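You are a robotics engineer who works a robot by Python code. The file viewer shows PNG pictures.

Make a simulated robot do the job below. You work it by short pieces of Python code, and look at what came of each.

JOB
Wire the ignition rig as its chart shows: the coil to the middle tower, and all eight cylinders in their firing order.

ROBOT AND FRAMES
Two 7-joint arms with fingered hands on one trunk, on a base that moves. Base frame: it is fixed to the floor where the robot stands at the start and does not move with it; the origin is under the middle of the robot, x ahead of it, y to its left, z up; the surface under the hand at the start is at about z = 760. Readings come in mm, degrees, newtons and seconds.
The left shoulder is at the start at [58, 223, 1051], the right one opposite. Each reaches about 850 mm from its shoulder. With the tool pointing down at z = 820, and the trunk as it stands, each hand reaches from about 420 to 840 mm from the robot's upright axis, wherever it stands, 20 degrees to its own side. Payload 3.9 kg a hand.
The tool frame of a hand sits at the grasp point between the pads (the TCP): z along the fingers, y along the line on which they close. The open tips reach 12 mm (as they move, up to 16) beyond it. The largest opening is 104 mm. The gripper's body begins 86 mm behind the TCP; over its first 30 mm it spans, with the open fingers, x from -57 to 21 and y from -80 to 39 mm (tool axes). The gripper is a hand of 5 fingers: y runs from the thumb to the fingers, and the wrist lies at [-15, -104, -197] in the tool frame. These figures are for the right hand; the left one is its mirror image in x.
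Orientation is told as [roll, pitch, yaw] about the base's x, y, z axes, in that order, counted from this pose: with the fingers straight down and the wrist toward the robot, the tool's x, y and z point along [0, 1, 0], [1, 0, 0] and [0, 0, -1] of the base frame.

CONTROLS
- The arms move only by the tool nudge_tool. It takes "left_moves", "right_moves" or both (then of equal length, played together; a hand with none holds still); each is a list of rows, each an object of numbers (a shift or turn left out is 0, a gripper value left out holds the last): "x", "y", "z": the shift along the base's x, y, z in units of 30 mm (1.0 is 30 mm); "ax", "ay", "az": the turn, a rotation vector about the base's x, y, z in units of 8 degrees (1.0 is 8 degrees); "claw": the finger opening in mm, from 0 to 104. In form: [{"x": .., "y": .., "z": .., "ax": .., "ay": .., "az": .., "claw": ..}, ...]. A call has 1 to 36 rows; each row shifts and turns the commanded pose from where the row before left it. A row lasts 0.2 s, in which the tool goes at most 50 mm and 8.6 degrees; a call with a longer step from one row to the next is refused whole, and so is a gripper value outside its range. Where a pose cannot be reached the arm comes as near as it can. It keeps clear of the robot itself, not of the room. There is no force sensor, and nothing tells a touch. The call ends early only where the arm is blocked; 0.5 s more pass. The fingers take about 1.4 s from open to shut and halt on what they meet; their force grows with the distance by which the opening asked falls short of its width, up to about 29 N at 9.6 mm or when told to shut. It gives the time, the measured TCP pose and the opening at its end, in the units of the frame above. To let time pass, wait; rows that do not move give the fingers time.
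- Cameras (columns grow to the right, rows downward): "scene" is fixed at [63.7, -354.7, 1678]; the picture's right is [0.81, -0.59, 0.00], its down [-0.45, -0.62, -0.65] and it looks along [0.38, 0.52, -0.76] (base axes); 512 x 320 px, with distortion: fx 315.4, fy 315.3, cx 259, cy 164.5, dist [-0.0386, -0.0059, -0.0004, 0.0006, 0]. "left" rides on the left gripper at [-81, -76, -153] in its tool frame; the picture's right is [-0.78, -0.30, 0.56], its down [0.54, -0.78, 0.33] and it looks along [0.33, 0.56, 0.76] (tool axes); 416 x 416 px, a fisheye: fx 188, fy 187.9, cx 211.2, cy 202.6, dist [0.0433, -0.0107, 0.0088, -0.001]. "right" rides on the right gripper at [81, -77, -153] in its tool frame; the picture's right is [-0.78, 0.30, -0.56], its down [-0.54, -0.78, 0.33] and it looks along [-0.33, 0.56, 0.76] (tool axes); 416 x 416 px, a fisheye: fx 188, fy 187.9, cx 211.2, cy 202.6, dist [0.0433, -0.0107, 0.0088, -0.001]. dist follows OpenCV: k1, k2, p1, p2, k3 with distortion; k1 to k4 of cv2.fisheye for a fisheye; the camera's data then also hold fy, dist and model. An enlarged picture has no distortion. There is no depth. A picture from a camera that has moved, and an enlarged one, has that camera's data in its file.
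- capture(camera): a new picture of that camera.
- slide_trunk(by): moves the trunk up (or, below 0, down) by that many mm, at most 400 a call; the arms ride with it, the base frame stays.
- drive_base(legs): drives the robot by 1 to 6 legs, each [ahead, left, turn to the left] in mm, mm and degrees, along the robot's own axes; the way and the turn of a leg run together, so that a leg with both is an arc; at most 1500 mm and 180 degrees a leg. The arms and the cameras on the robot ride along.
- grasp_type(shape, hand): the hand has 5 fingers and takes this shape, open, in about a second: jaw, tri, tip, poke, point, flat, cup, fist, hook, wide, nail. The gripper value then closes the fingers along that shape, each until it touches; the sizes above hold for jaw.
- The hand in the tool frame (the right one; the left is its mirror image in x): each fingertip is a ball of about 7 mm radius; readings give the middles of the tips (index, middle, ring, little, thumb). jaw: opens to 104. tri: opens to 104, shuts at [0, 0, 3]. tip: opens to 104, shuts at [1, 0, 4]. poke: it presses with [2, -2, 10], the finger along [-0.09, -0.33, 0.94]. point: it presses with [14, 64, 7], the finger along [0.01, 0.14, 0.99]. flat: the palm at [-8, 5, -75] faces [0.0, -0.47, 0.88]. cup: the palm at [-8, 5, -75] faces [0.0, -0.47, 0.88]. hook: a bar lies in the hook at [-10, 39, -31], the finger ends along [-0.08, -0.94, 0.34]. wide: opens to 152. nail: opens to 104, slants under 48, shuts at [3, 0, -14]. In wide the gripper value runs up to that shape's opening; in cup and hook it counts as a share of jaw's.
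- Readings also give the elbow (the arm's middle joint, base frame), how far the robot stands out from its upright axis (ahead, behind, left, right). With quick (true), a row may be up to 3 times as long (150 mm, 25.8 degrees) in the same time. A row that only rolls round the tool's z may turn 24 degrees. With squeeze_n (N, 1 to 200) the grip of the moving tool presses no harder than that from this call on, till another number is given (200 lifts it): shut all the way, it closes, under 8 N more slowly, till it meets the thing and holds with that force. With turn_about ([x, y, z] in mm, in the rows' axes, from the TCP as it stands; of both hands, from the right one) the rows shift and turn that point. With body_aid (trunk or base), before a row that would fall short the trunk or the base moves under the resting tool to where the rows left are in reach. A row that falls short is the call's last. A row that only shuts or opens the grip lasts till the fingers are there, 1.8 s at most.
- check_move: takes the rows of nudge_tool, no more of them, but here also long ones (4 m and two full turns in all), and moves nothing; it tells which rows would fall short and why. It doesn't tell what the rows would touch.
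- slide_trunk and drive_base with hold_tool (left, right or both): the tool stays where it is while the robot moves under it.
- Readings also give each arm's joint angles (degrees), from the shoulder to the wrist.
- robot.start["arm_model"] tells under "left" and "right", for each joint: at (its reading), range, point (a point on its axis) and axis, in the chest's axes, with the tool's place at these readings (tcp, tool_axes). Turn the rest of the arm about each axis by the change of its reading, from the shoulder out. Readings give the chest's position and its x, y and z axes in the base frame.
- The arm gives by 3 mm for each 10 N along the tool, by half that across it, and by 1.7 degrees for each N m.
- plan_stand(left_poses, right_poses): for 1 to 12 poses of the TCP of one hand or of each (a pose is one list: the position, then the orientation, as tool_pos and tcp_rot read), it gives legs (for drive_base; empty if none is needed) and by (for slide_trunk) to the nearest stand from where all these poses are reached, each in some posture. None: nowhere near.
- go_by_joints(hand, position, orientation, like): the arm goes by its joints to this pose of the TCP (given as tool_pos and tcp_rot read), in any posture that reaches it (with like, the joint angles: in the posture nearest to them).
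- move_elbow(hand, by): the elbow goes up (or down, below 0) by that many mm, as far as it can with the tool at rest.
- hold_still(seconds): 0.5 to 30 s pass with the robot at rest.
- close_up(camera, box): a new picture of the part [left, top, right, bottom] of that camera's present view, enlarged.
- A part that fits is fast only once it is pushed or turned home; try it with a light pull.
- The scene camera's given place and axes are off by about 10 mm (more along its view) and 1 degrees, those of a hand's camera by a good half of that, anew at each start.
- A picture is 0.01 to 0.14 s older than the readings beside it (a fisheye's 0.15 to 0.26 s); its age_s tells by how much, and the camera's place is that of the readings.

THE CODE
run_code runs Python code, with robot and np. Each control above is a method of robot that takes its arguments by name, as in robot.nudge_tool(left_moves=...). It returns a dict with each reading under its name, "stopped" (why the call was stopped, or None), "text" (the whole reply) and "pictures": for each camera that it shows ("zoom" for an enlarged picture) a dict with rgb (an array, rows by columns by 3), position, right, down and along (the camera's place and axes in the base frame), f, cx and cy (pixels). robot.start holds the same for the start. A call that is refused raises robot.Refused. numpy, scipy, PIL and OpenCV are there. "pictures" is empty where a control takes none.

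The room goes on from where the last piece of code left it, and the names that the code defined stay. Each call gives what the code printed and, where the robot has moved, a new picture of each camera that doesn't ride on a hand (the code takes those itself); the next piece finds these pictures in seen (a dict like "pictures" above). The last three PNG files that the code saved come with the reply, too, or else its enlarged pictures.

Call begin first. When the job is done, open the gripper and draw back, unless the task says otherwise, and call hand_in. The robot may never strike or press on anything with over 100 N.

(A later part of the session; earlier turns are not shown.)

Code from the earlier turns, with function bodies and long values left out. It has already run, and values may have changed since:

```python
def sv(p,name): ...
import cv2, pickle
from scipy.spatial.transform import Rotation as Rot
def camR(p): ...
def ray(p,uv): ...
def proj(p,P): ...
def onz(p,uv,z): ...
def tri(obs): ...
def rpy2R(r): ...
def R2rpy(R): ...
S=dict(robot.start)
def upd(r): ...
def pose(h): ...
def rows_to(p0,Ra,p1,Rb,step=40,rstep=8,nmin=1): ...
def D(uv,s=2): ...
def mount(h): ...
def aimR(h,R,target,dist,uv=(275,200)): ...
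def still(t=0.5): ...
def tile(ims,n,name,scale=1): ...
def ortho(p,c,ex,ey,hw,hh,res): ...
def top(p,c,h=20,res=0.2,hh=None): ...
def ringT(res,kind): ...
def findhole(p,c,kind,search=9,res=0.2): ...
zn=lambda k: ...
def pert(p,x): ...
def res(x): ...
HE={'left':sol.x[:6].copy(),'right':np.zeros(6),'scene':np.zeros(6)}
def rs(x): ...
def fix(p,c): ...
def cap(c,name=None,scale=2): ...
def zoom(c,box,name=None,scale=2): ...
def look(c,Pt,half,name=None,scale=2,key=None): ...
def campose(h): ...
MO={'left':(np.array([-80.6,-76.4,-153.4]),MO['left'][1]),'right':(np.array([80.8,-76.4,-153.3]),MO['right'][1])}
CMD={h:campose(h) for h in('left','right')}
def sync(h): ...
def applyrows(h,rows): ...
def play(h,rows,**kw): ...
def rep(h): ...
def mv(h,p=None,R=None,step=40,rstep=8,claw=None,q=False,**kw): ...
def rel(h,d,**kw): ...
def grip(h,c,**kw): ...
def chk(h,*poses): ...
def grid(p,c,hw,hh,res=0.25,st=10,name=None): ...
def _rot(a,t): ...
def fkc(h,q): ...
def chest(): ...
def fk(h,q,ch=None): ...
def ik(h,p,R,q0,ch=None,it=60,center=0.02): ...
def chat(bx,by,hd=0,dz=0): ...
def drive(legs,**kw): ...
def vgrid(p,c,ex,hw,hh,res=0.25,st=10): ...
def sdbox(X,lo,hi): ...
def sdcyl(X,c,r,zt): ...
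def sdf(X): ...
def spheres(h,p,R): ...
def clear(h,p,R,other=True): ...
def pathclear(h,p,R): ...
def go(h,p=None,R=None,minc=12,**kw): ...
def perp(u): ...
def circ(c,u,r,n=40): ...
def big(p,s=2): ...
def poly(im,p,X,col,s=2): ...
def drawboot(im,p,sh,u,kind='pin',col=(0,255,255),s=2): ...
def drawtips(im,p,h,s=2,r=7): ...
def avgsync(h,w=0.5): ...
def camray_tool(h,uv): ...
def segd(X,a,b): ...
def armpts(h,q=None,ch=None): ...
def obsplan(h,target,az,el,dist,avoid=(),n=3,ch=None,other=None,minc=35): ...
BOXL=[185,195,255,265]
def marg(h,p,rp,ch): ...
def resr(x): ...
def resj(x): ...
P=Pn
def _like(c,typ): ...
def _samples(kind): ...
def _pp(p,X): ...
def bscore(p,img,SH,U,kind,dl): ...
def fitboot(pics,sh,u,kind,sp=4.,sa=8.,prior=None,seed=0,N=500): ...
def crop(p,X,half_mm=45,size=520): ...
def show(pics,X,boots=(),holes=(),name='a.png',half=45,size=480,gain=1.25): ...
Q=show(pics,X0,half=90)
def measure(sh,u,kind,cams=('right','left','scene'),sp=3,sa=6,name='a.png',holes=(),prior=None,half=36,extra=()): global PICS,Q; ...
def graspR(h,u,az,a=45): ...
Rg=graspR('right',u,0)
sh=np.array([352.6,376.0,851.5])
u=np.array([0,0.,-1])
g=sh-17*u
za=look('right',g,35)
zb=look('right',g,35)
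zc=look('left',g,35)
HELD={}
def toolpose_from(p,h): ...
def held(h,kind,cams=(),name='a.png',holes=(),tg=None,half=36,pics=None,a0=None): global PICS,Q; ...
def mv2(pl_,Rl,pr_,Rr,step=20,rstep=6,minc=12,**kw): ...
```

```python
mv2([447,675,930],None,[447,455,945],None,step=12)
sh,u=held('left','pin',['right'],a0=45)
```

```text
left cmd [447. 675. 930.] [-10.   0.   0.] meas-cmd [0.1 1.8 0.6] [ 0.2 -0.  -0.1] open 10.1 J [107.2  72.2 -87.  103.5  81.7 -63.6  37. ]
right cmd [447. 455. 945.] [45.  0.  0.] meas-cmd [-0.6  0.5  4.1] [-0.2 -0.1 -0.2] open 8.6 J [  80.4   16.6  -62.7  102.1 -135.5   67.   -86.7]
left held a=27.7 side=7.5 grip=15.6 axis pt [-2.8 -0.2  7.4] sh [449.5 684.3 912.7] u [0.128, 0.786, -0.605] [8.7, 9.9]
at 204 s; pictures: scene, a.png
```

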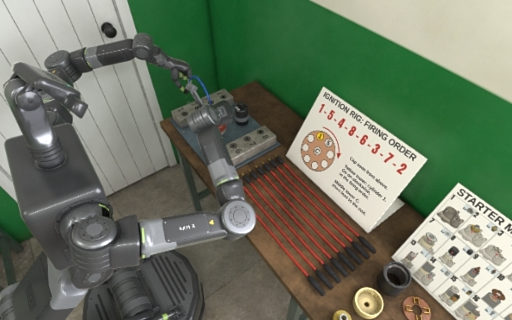

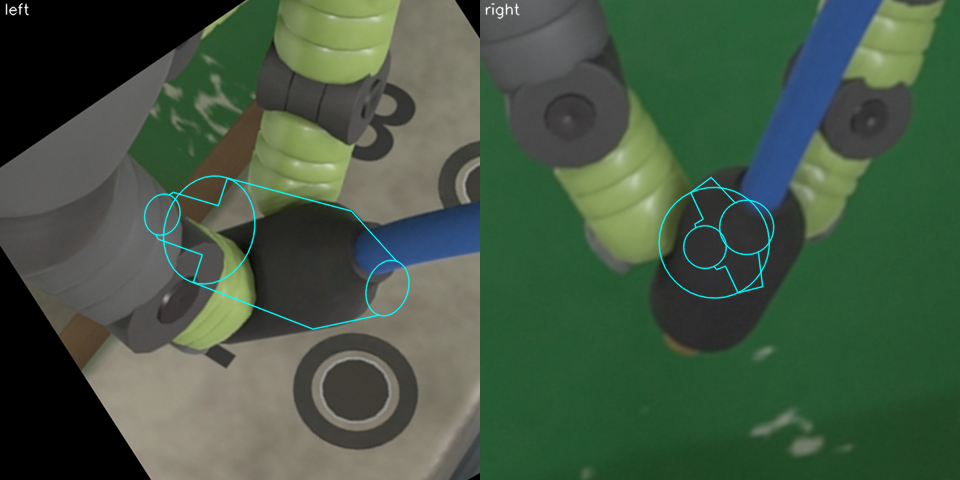

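```python
J,e=tri([(Q[0],(365,250)),(Q[1],(280,200))]); print(J,e)
u=np.array([-0.08,0.42,-0.9]); u/=np.linalg.norm(u)
pj=lambda SH,U:0.5*(((SH-41.5*U-J)/1.5)**2).sum(1)
sh,u=measure(J+41.5*u,u,'pin',('left','right'),sp=3,sa=10,prior=pj,name='a.png')
tip=sh+14*u; dz=tip[2]-4*np.hypot(u[0],u[1])-815.3; print(tip,dz)
```

```text
[447.6 657.  937.9] [0.326254366064048, 0.3262543660642352]
boot [445.9 677.8 906.7] [-0.03, 0.565, -0.825] [26.3, 20.1]
[445.5 685.7 895.2] 77.60755410287607
at 204 s; pictures: a.png
```

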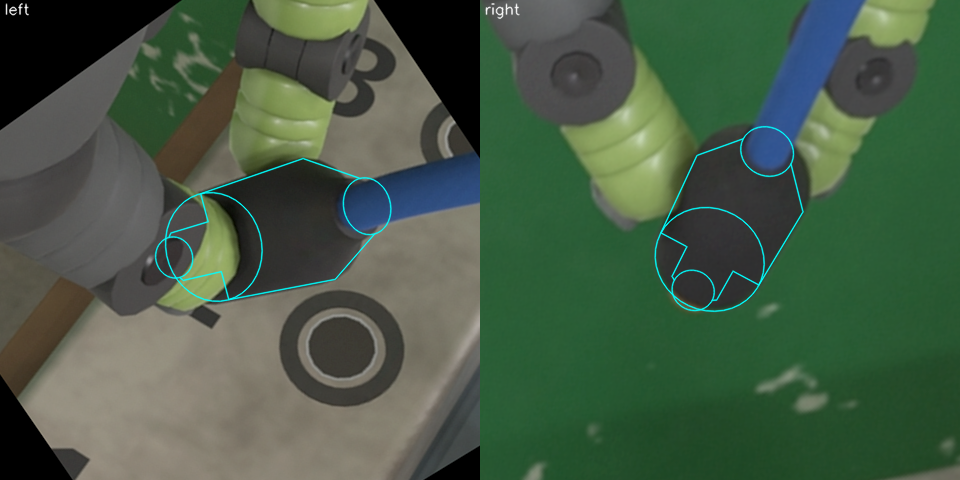

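```python
mv2([447,672,862],None,[447,450,915],None,step=10)
sh,u=measure(sh+[0,-3,-68],u,'pin',('left','right'),sp=3,sa=8,name='b.png')
tip=sh+14*u; dz=tip[2]-4*np.hypot(u[0],u[1])-815.3; print(tip,dz)
if 3<dz<14:
    go('left',CMD['left'][0]-[0,0,dz],step=4); play('left',[dict(claw=34)],squeeze_n=200); still(1.5)
    sh,u=measure(sh-[0,0,dz],u,'pin',('left','right'),sp=4,sa=8,name='a.png')
```

```text
left cmd [447. 672. 862.] [-10.   0.   0.] meas-cmd [1.7 1.3 0.3] [ 0.2 -0.  -0.1] open 10.1 J [ 99.1  72.7 -89.5 104.9  75.3 -54.7  40.1]
right cmd [447. 450. 915.] [45.  0.  0.] meas-cmd [-0.6 -1.2  2.4] [-0.2 -0.1 -0.2] open 8.6 J [  77.1   18.1  -64.3  103.  -138.3   64.3  -86.5]
boot [447.6 674.2 839.7] [-0.01, 0.547, -0.837] [22.9, 16.4]
[447.5 681.8 828. ] 10.476891037902192
left cmd [447.  672.  851.5] [-10.   0.   0.] meas-cmd [-0.4  1.5  1.3] [ 0.2 -0.1 -0.1] open 10.1 J [ 97.9  72.9 -89.8 105.1  74.3 -53.3  40.5]
boot [446.1 688.5 818.9] [0.211, 0.459, -0.863] [14.8, 23.0]
at 210 s; pictures: scene, b.png, a.png
```

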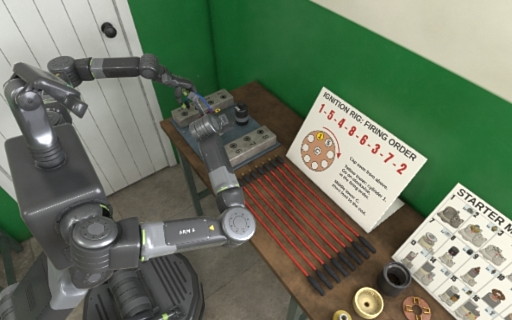

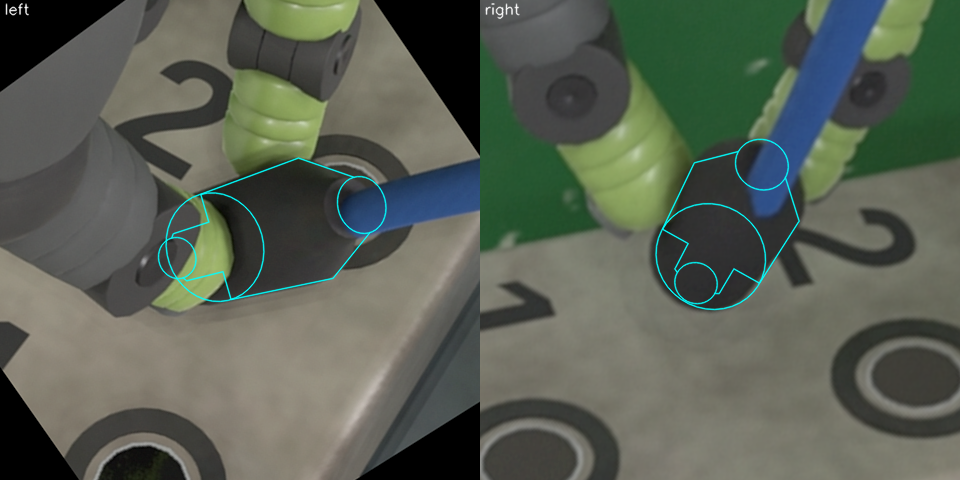

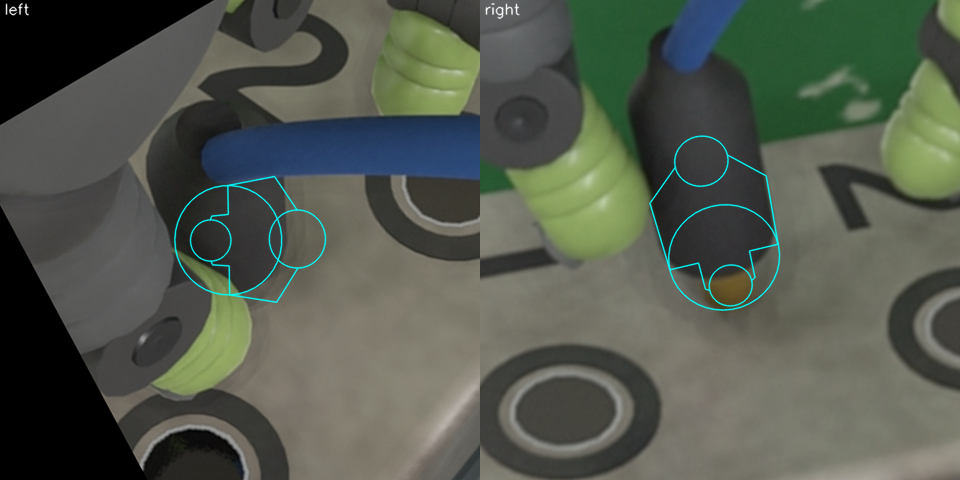

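```python
J,e=tri([(Q[0],(212,140)),(Q[1],(202,55))]); T=onz(Q[1],[(248,288)],816)[0]; print(J,e,T,np.linalg.norm(T-J))
u=(T-J)/np.linalg.norm(T-J)
ptip=lambda SH,U:0.5*(((SH+14*U)[:,2]-816)/1.0)**2
sh,u=measure(T-14*u,u,'pin',('left','right','scene'),sp=2.5,sa=5,prior=ptip,name='a.png')
held('right','pin',name='b.png'); zoom('scene',[160,70,250,150],'c.png',1.5)
print(CMD['left'][1].T@(sh-17*u-CMD['left'][0]))
```

```text
[438.7 684.4 861.6] [0.18295229952374276, 0.18295229952368502] [445.7 684.4 816. ] 46.14386827813392
boot [444.3 684.7 828.4] [0.206, 0.181, -0.962] [15.4, 28.3, 9.3]
right held a=35.0 side=2.6 grip=16.4 axis pt [-1.1 -1.3  0.4] sh [446.  447.  899.9] u [0.048, -0.174, -0.984] [22.9]
[10.6 -6.2  5. ]
at 210 s; pictures: a.png, b.png, c.png
```

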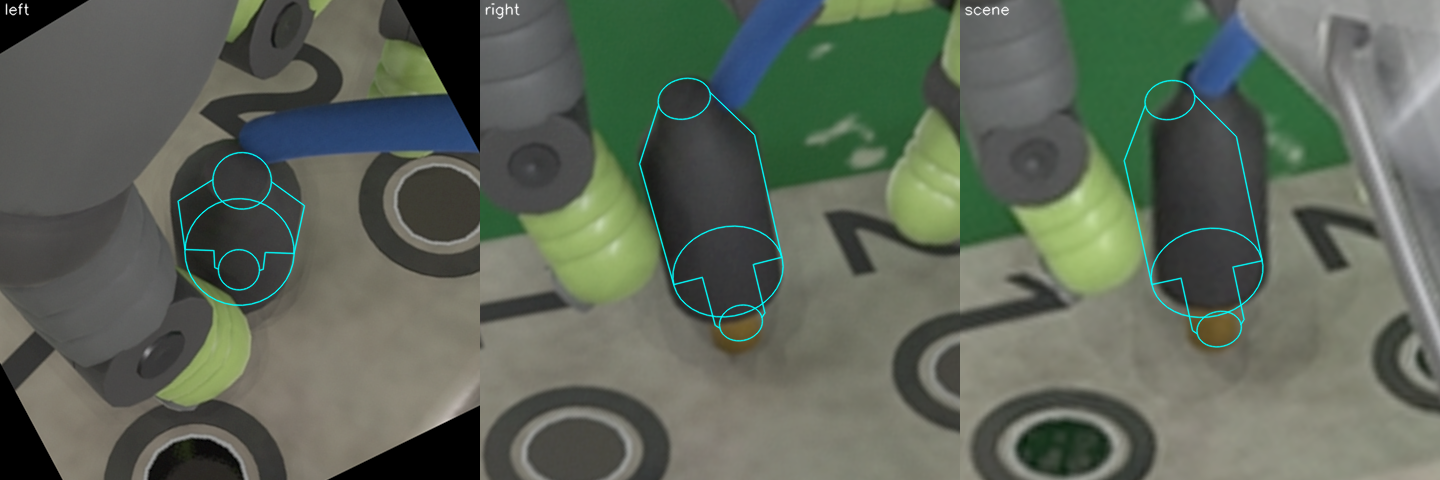

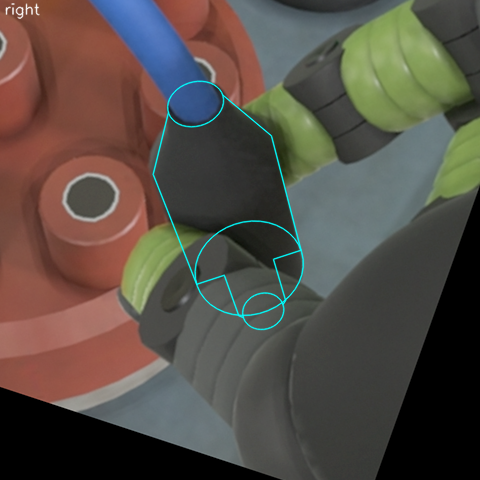

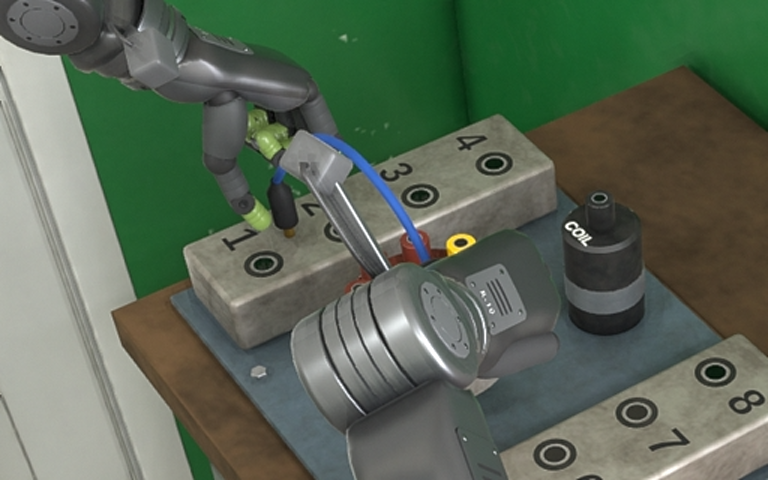

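```python
go('left',[444,700,858],rpy2R([-42,0,0]),claw=40,step=8,rstep=4); still(5)
sh,u=measure([445,685,829.5],[0.1,0,-1],'pin',('left','right','scene'),sp=3,sa=8,prior=ptip,name='a.png')
```

```text
left cmd [444. 700. 858.] [-42.   0.   0.] meas-cmd [ 0.5  3.3 -0.3] [ 0.1 -0.  -0.1] open 38.9 J [ 84.4  78.7 -82.5  88.5 127.4 -41.2   3.4]
boot [445.2 682.4 829.2] [0.013, 0.152, -0.988] [27.6, 23.3, 17.1]
at 217 s; pictures: scene, a.png
```

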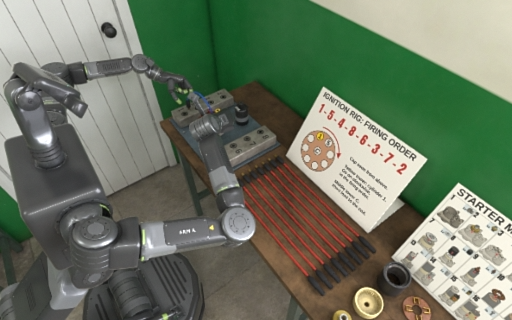

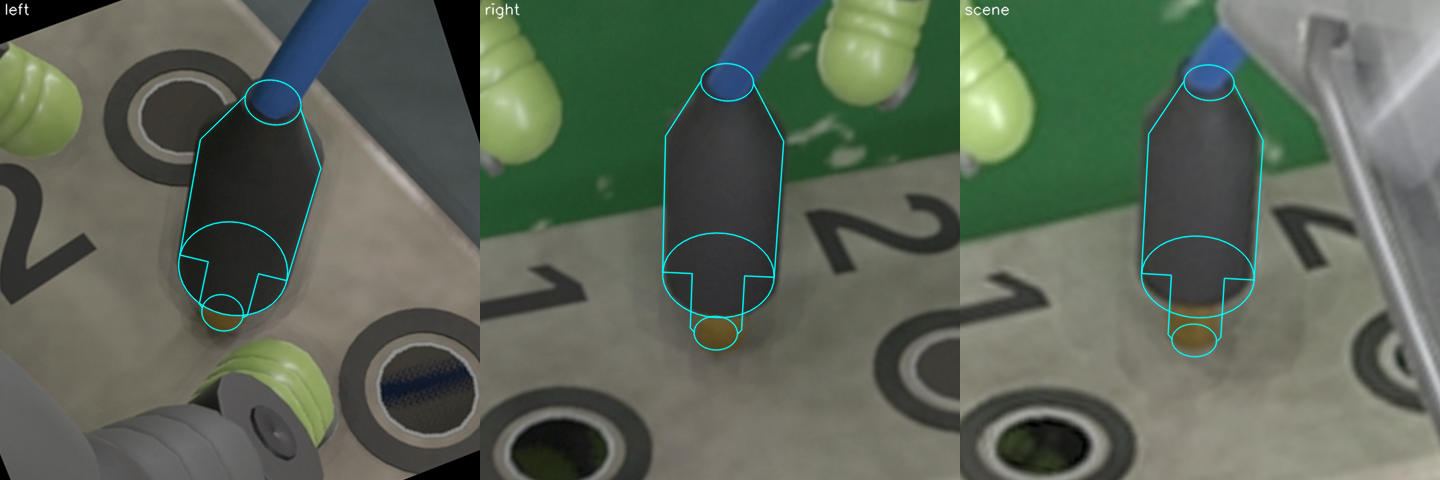

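```python
avgsync('left',0.6); avgsync('right',0.6)
Rg=graspR('left',u,0); g=sh-17*u
go('left',g-Rg@np.array([0,0,1.0]),Rg,step=8,rstep=4); grip('left',0)
HELD['left']['tg']=17
held('left','pin',['right'],name='b.png',a0=45)
mv2(CMD['left'][0]+[0,-5,85],None,CMD['right'][0]+[0,25,20],None,step=12)
# both yawed, left over the coil
Rk=rpy2R([-45,0,15]); pk=P['K']+[0,0,50]
dv=Rot.from_euler('z',15,degrees=True).apply([0,-165,0])
mv2([560,600,940],Rk,np.array([560,600,940])+dv,rpy2R([53,0,5]),step=15)
mv2(pk,Rk,pk+dv+[0,0,5],None,step=15); still(1)
sh,u=held('left','pin',['right','scene'],holes=[(P['K'],4.7)],a0=45,half=50)
```

```text
left cmd [445.  680.4 846.8] [-36.2  -0.7  -0.1] meas-cmd [ 1.4  0.5 -0.8] [-0.1  0.  -0.2] open 38.9 J [ 86.2  77.9 -84.7  94.  114.5 -37.6  13.1]
left open 8.6 [[-1.3, 8.1, 4.1], [9.3, -4.2, -50.1], [-0.6, -15.6, 3.3]]
left held a=47.4 side=2.4 grip=15.8 axis pt [ 2.2 -1.7 -0. ] sh [444.6 684.7 829.4] u [0.054, 0.109, -0.993] [19.1, 16.9]
left cmd [445.  675.4 931.8] [-36.2  -0.7  -0.1] meas-cmd [ 0.   2.5 -2.7] [ 0.   0.  -0.2] open 5.4 J [102.1  78.7 -87.6  95.9 112.4 -48.2  21.8]
right cmd [446.8 475.3 936.3] [45.  0.  0.] meas-cmd [-0.2 -0.1  2.2] [-0.2 -0.1 -0.1] open 8.8 J [  80.3   13.5  -63.8  100.3 -137.9   67.   -85.5]
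left cmd [560. 600. 940.] [-45.   0.  15.] meas-cmd [ 3.1  1.9 -2.3] [ 0.  0. -0.] open 5.4 J [101.5  60.5 -89.5  86.6  93.3 -36.6  55.7]
right cmd [602.7 440.6 940. ] [53.  0.  5.] meas-cmd [-0.1 -1.1  0.7] [-0.2 -0.1 -0. ] open 8.8 J [  84.4    8.   -57.6   58.2 -107.6   45.7 -128.1]
left cmd [611.5 527.8 920.4] [-45.   0.  15.] meas-cmd [ 0.8  1.  -1.1] [0.1 0.  0.1] open 5.4 J [100.7  46.9 -92.1  77.6  86.9 -33.3  63.7]
right cmd [654.2 368.4 925.4] [53.  0.  5.] meas-cmd [ 0.3 -1.5  0.6] [-0.3 -0.2 -0.2] open 8.8 J [  86.2    7.2  -51.3   39.7  -94.7   48.  -152.2]
left held a=47.8 side=-0.4 grip=14.7 axis pt [ 3.6 -1.6 -1.3] sh [609.3 531.3 902.2] u [0.007, -0.047, -0.999] [16.7, 25.0, 16.2]
at 228 s; pictures: scene, b.png, a.png
```

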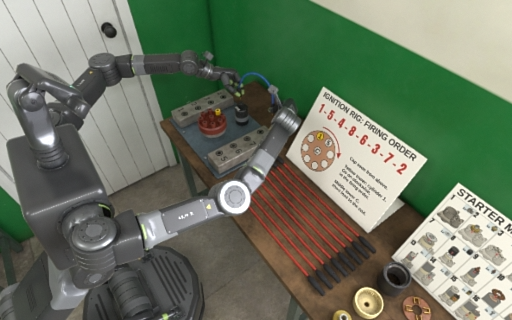

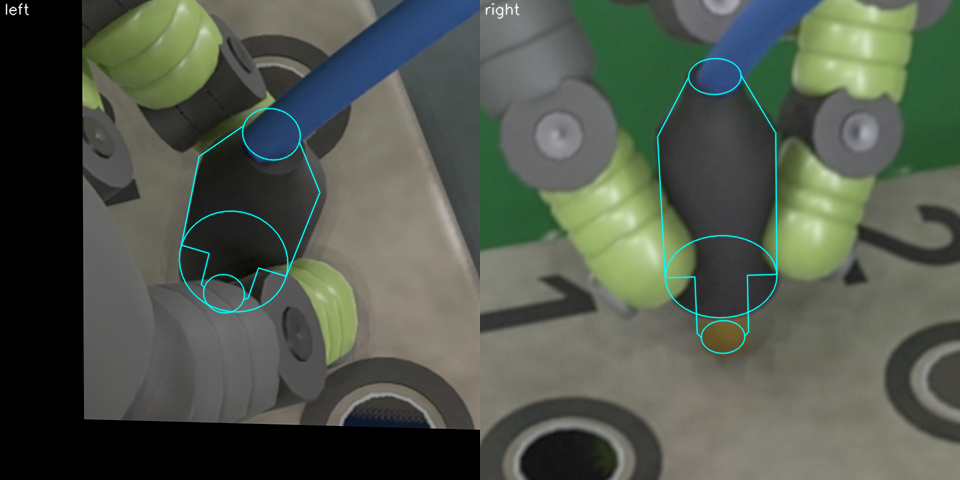

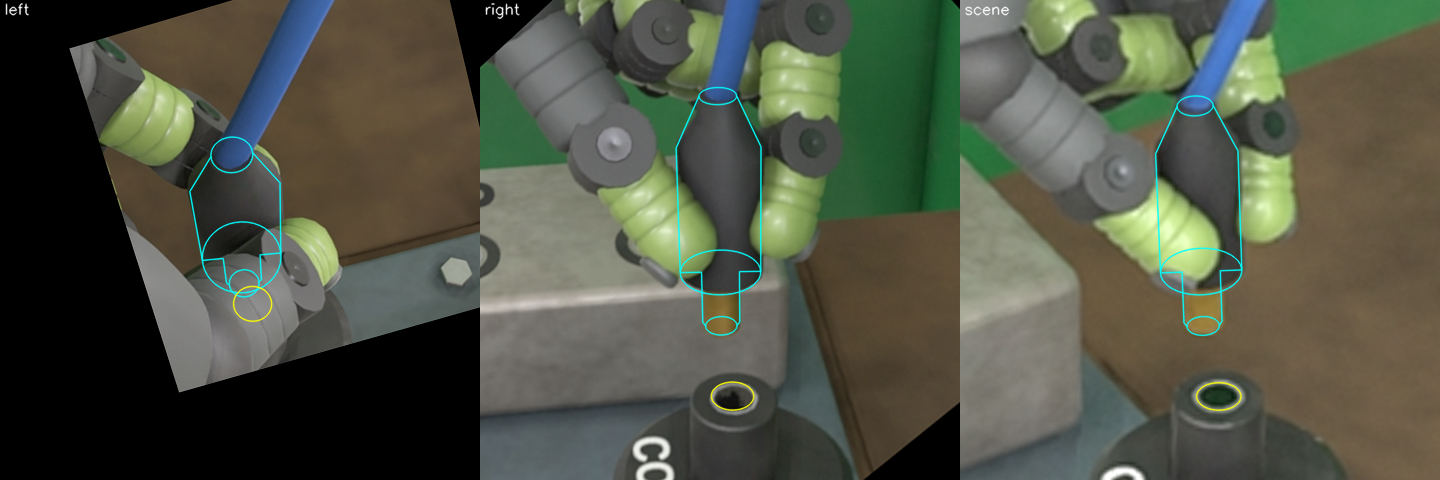

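```python
FILLED=set()
def register(p,near,maxd=75,verbose=True):
    offs=[];nm=[]
    H,W=p['rgb'].shape[:2]
    for k in P:
        if k in FILLED or np.linalg.norm(P[k][:2]-np.array(near)[:2])>maxd or abs(P[k][2]-near[2])>40: continue
        uv=proj(p,P[k])[0]
        if not(22<uv[0]<W-22 and 22<uv[1]<H-22): continue
        X,s=findhole(p,P[k],'W' if k[0]=='W' else 'T',3.5,0.1)
        if s>(0.8 if k[0]=='W' else 0.5) and np.abs(X-P[k]).max()<3.4:
            d=ray(p,proj(p,X))[0]; o=P[k]-X; offs.append(o-(o@d)*d); nm.append(k)
    if offs:
        o=np.median(offs,0); p=dict(p); p['position']=p['position']+o; p['reg']=o
        if verbose: print('  reg',p['cam'],nm,o)
    return p
TL={'pin':14,'plug':27}
def aim(h,k,cams,name='a.png',half=36):
    kind=HELD[h]['kind']; t,R=CMD[h]; sh=t+R@HELD[h]['st']; u=R@HELD[h]['ut']
    pics=[register(look(c,sh+4*u,27 if c=='scene' else 35),P[k]) for c in cams]
    sh,u=held(h,kind,pics=pics,holes=[(P[k],4.7 if kind=='pin' else 7.4)],a0=HELD[h]['a'],name=name,half=half)
    HELD[h]['st']=R.T@(sh-t); HELD[h]['ut']=R.T@u
    tip=sh+TL[kind]*u; print('  tip-hole',np.round(tip-P[k],1),'tilt',np.round(np.degrees(np.arcsin(u[:2])),1)); return tip,u
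def place(h,k,height,rot=0.,step=8,minc=-2,off=(0,0)):
    t,R=CMD[h]; H=HELD[h]; tt=H['st']+TL[H['kind']]*H['ut']; u=R@H['ut']
    ax=np.cross(u,[0,0,-1.]); R2=Rot.from_rotvec(rot*ax).as_matrix()@R
    go(h,P[k]+[off[0],off[1],height]-R2@tt,R2,step=step,rstep=3,minc=minc,q=True); still(0.5)
tip,u=aim('left','K',['right','scene'],name='b.png')
place('left','K',4,rot=0.7); tip,u=aim('left','K',['right','scene'])
```

```text
reg right ['K'] [-0.2  0.5  0.6]
  reg scene ['K'] [ 0.  -0.1 -0. ]
left held a=47.8 side=-0.4 grip=14.0 axis pt [ 3.6 -1.8 -1.3] sh [609.1 531.3 902.9] u [0.006, -0.046, -0.999] [17.1, 25.7, 17.7]
  tip-hole [-2.4  2.9 18.6] tilt [ 0.3 -2.6]
  reg right ['K'] [-0.4  0.5  0.5]
  reg scene ['K'] [-0.2 -0.  -0.2]
left held a=49.1 side=-1.1 grip=15.4 axis pt [ 3.7 -2.3 -1.2] sh [611.7 527.3 886.8] u [-0.003, -0.042, -0.999] [15.1, 23.4, 16.1]
  tip-hole [ 0.2 -1.1  2.5] tilt [-0.2 -2.4]
at 230 s; pictures: scene, b.png, a.png
```

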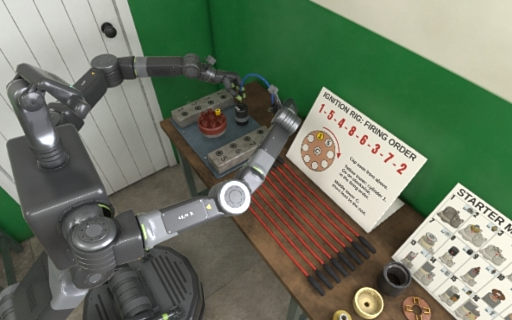

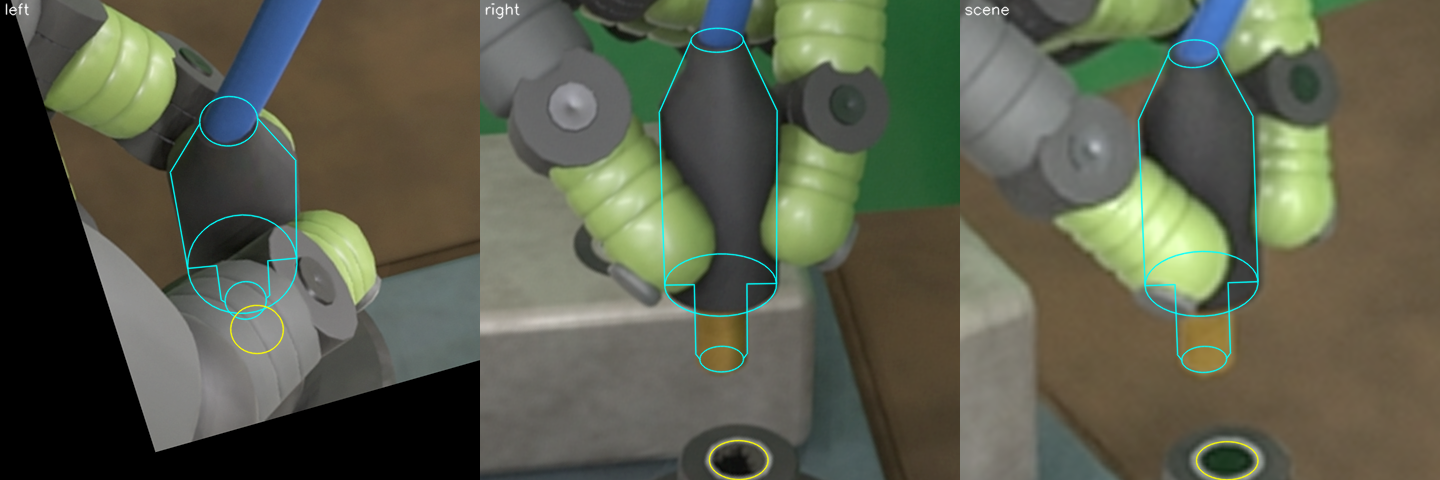

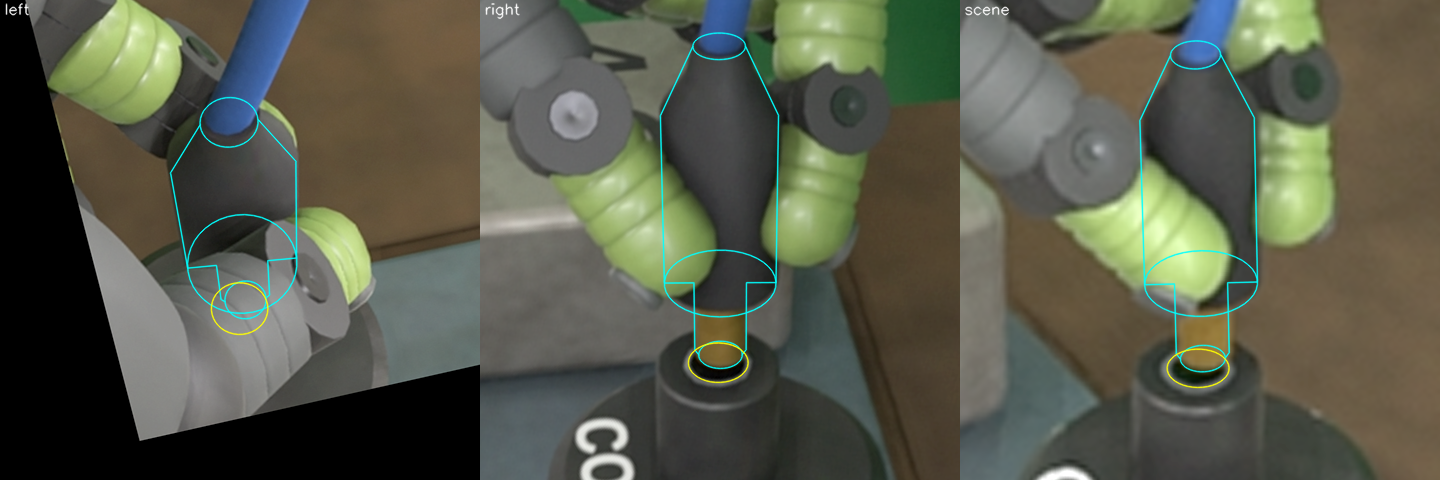

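```python
def push(h,k,steps,cam,name='a.png',half=30,cam2=None):
    pics=[];p2=[]
    for d in steps:
        mv(h,CMD[h][0]+[0,0,-d],step=3,q=True); still(0.5)
        z=look(cam,P[k]+[0,0,14],27 if cam=='scene' else 35); pics.append(z)
        if cam2: p2.append(look(cam2,P[k]+[0,0,14],27 if cam2=='scene' else 35))
        t,R=campose(h); H=HELD[h]; tip=CMD[h][0]+CMD[h][1]@(H['st']+TL[H['kind']]*H['ut'])
        print('  cmd tip z %.1f'%(tip[2]-P[k][2]),'give',t-CMD[h][0],pose(h)[0]-CMD[h][0],Rot.from_matrix(R@CMD[h][1].T).as_rotvec(degrees=True),'open',S[h+'_opening'])
    ims=[np.clip(255*(crop(p,P[k]+[0,0,14],half,360)['rgb']/255.)**0.8,0,255).astype(np.uint8) for p in pics+p2]
    tile(ims,len(pics),name)
rel('left',[-0.3,0.9,0],q=True)
push('left','K',[0,5,4,4],'right',cam2='scene')
```

```text
cmd tip z 2.5 give [ 1.2  0.5 -1.7] [ 0.6  1.  -2. ] [ 0.  -0.1 -0.1] open 5.4
  cmd tip z -2.5 give [ 1.4 -0.2 -1.8] [ 0.4  2.2 -1.6] [-0.1 -0.1 -0. ] open 5.4
  cmd tip z -6.5 give [ 0.8 -0.9 -1.2] [ 1.5  0.3 -0.7] [-0.1 -0.2 -0.1] open 5.4
  cmd tip z -10.5 give [2.1 0.3 1.5] [2.6 1.6 1.1] [-0.2 -0.3 -0. ] open 5.6
at 235 s; pictures: scene, a.png
```

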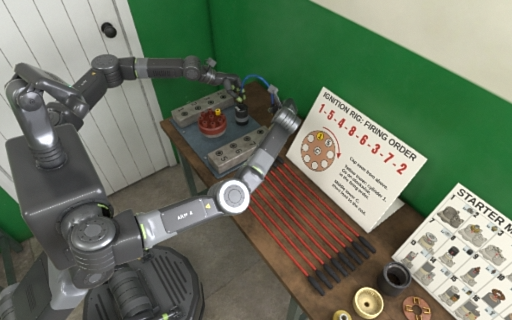

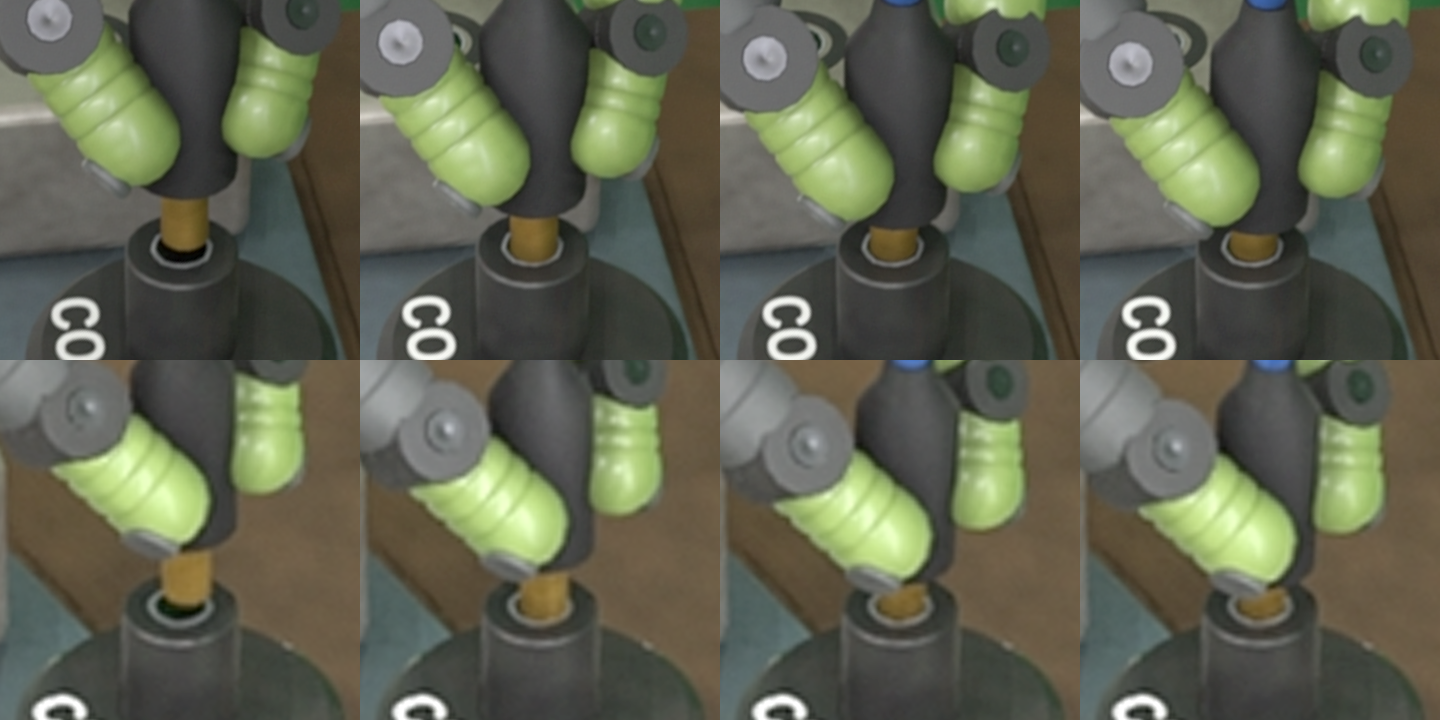

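```python
push('left','K',[3,3,3,2],'right',cam2='scene')
```

```text
cmd tip z -13.5 give [3.1 0.5 1.4] [2.1 1.3 3.3] [-0.2 -0.1  0. ] open 5.5
  cmd tip z -16.5 give [2.1 0.2 3.7] [2.1 1.2 2.5] [-0.3 -0.3 -0.1] open 5.5
  cmd tip z -19.5 give [ 2.2 -0.1  3.9] [1.5 1.1 5.1] [-0.4 -0.5 -0.1] open 5.5
  cmd tip z -21.5 give [ 2.4 -1.1  6.7] [ 3.7 -0.2  7.3] [-0.5 -0.7 -0.1] open 5.9
at 239 s; pictures: scene, a.png
```

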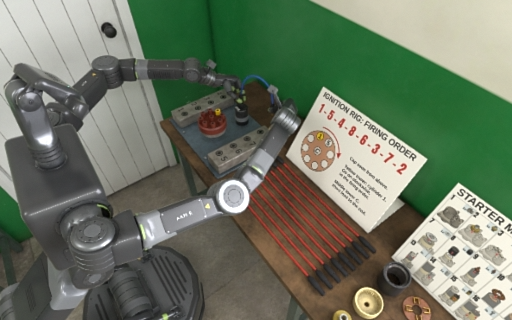

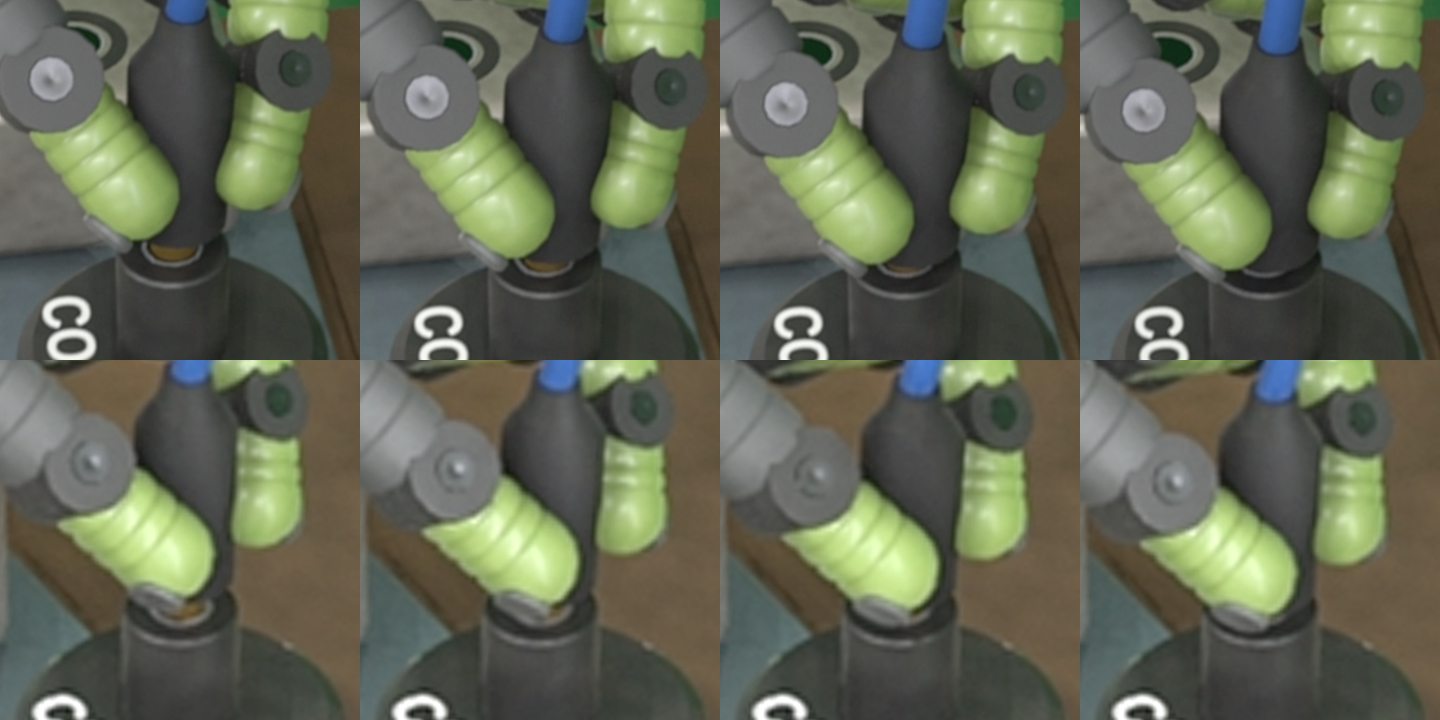

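```python
rel('left',[-2,0,0],q=True)
push('left','K',[0,2],'right',cam2='scene')
def seat(k,cams,name='b.png',kind=None,z0=1.,half=30):
    kind=kind or ('plug' if k[0]=='W' else 'pin')
    pics=[look(c,P[k]+[0,0,18],27 if c=='scene' else 35) for c in cams]
    pics=[register(p,P[k],verbose=False) for p in pics]
    def pr_(SH,U):
        t=(P[k][2]-3-SH[:,2])/U[:,2]; X=SH+U*t[:,None]; return 0.5*((X[:,:2]-P[k][:2])**2).sum(1)/0.5**2+0.5*(U[:,:2]**2).sum(1)/0.06**2
    sh,u,sc=fitboot(pics,P[k]+[0,0,z0],[0,0,-1],kind,2.1,3,pr_,N=300)
    print(k,'shoulder above socket %.1f'%(sh[2]-P[k][2]),'tilt',np.degrees(np.arcsin(u[:2])),sc)
    show(pics,P[k]+[0,0,16],[(sh,u,kind)],name=name,half=half); return sh,u
seat('K',['right','scene','left']);
```

```text
cmd tip z -21.5 give [ 3.1 -0.3  6.1] [3.8 0.8 6.8] [-0.5 -0.7 -0. ] open 5.6
!! off 9.6 1.0 []
  cmd tip z -15.6 give [-0.6 -0.1 -0.2] [0.2 1.  0.7] [-0.   0.1 -0. ] open 5.5
K shoulder above socket -2.9 tilt [1.8 1.2] [8.4, 9.9, 11.0]
at 241 s; pictures: scene, a.png, b.png
```

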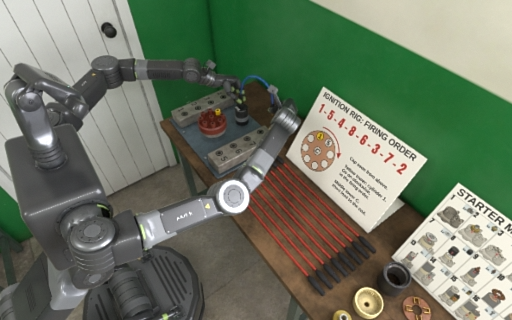

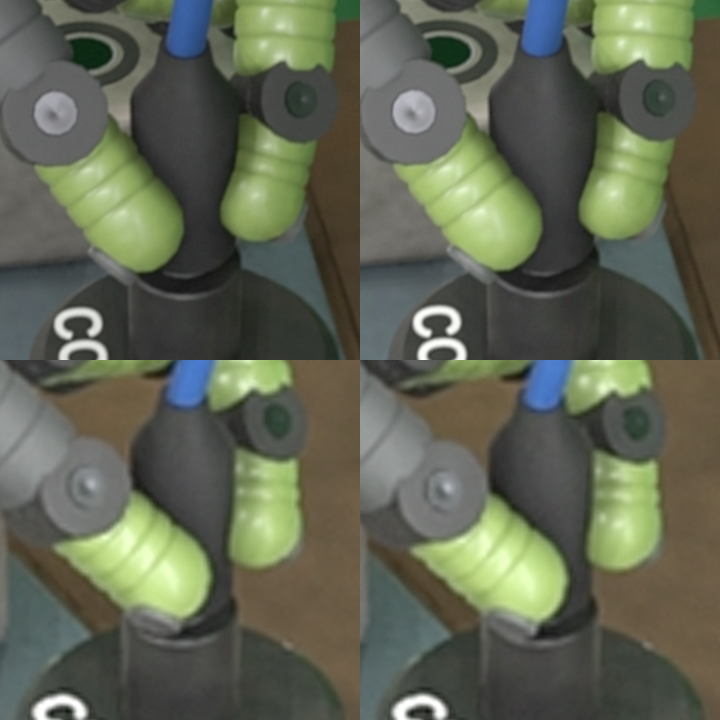

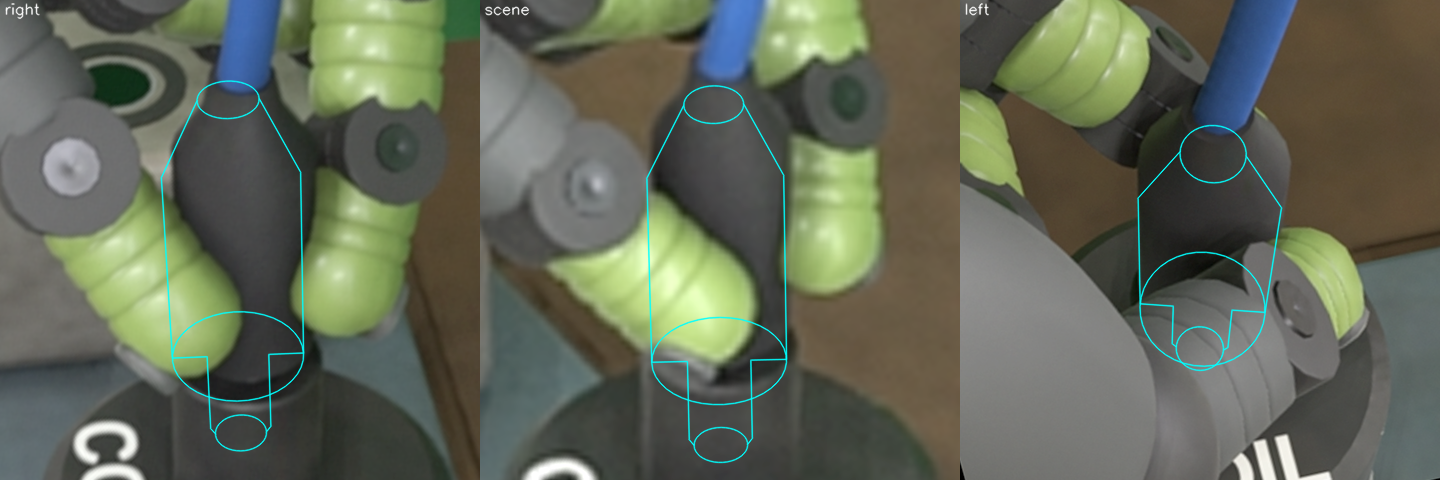

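```python
def play(h,rows,tol=16,**kw):
    for i in range(0,len(rows),36):
        r=upd(robot.nudge_tool(**{h+'_moves':rows[i:i+36]},**kw))
        applyrows(h,rows[i:i+36])
        p,R=pose(h); e=np.linalg.norm(p-CMD[h][0]); a=np.degrees(Rot.from_matrix(R@CMD[h][1].T).magnitude())
        if r.get('stopped') or 'short' in r['text'] or e>tol or a>5:
            print('!! off',round(e,1),round(a,1),[l for l in r['text'].split('\n') if 'short' in l or 'stop' in l or 'block' in l]); sync(h); return False
    return True
CMD['left']=(CMD['left'][0]+[-2.2,0.3,-9.5],Rot.from_rotvec([0.5,0.7,0],degrees=True).as_matrix()@CMD['left'][1])
rel('left',[1.5,0,0],q=True)
push('left','K',[-5,-4,-3,-2],'right',cam2='scene')
```

```text
cmd tip z -20.1 give [ 1.3 -1.6  4.9] [2.  0.  4.8] [-0.3 -0.2 -0.1] open 5.5
  cmd tip z -16.1 give [ 0.8 -0.4  1.6] [0.9 0.2 1.7] [-0.2 -0.  -0.1] open 5.5
  cmd tip z -13.1 give [-1.7  0.3 -1.1] [ 0.7  2.  -0.8] [-0.1  0.  -0.2] open 5.4
  cmd tip z -11.1 give [-1.4  0.5 -2.8] [ 0.9  2.2 -2.4] [-0.   0.1 -0.1] open 5.4
at 246 s; pictures: scene, a.png
```

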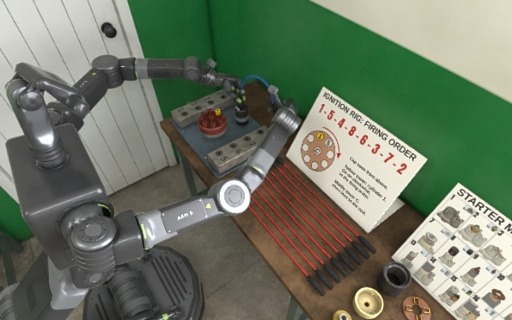

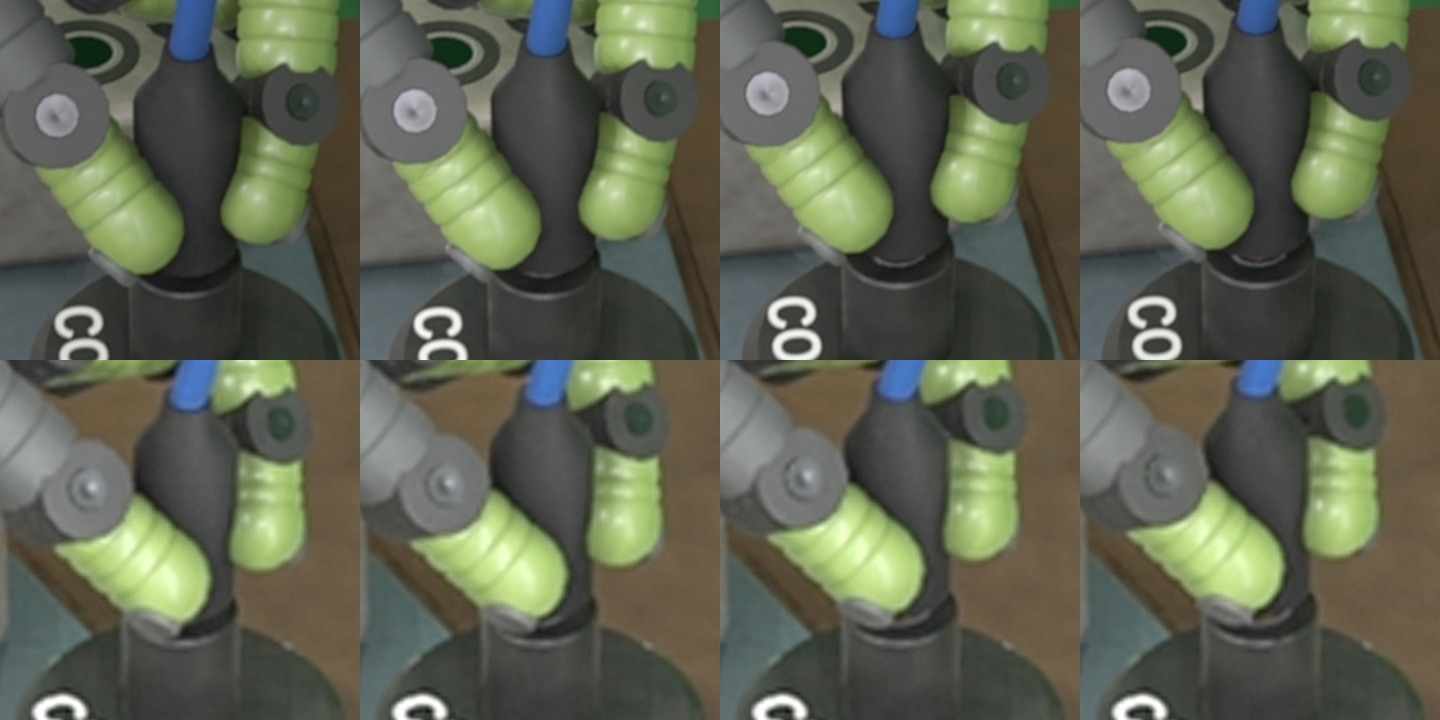

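```python
def gap_strip(k,cam,half=14,size=360):
    z=look(cam,P[k]+[0,0,4],27 if cam=='scene' else 35); z=register(z,P[k],verbose=False)
    return np.clip(255*(crop(z,P[k]+[0,0,4],half,size)['rgb']/255.)**0.6,0,255).astype(np.uint8)
ims=[gap_strip('K','right')];im2=[gap_strip('K','scene')]
for d in ([-0.5,0,-6],[-1,0,-4],[-1,0,-4],[2.5,0,10]):
    mv('left',CMD['left'][0]+d,step=3,q=True); still(0.5); print(d,campose('left')[0]-CMD['left'][0],pose('left')[0]-CMD['left'][0])
    ims.append(gap_strip('K','right'));im2.append(gap_strip('K','scene'))
grip('left',30); still(1); print(campose('left')[0]-CMD['left'][0],pose('left')[0]-CMD['left'][0])
ims.append(gap_strip('K','right'));im2.append(gap_strip('K','scene'))
tile(ims+im2,6,'a.png',0.8)
show([look(c,P['K']+[0,0,18],35) for c in('right','scene','left')],P['K']+[0,0,18],[(P['K'],np.array([0,0,-1.]),'pin')],name='b.png',half=32);
```

```text
[-0.5, 0, -6] [1.  0.7 2. ] [0.9 2.1 3. ]
[-1, 0, -4] [ 1.  -0.5  6.1] [1.8 1.4 6.3]
[-1, 0, -4] [ 2.2 -0.3  9.7] [ 1.2 -1.2  8.4]
[2.5, 0, 10] [ 0.3 -0.7 -0.2] [0.6 1.3 2.3]
left open 33.7 [[-0.1, 22.1, 3.4], [8.3, -5.0, -48.1], [-0.1, -23.4, 3.5]]
[ 0.5 -0.6 -0.7] [ 0.6  0.4 -0.4]
at 254 s; pictures: scene, a.png, b.png
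```

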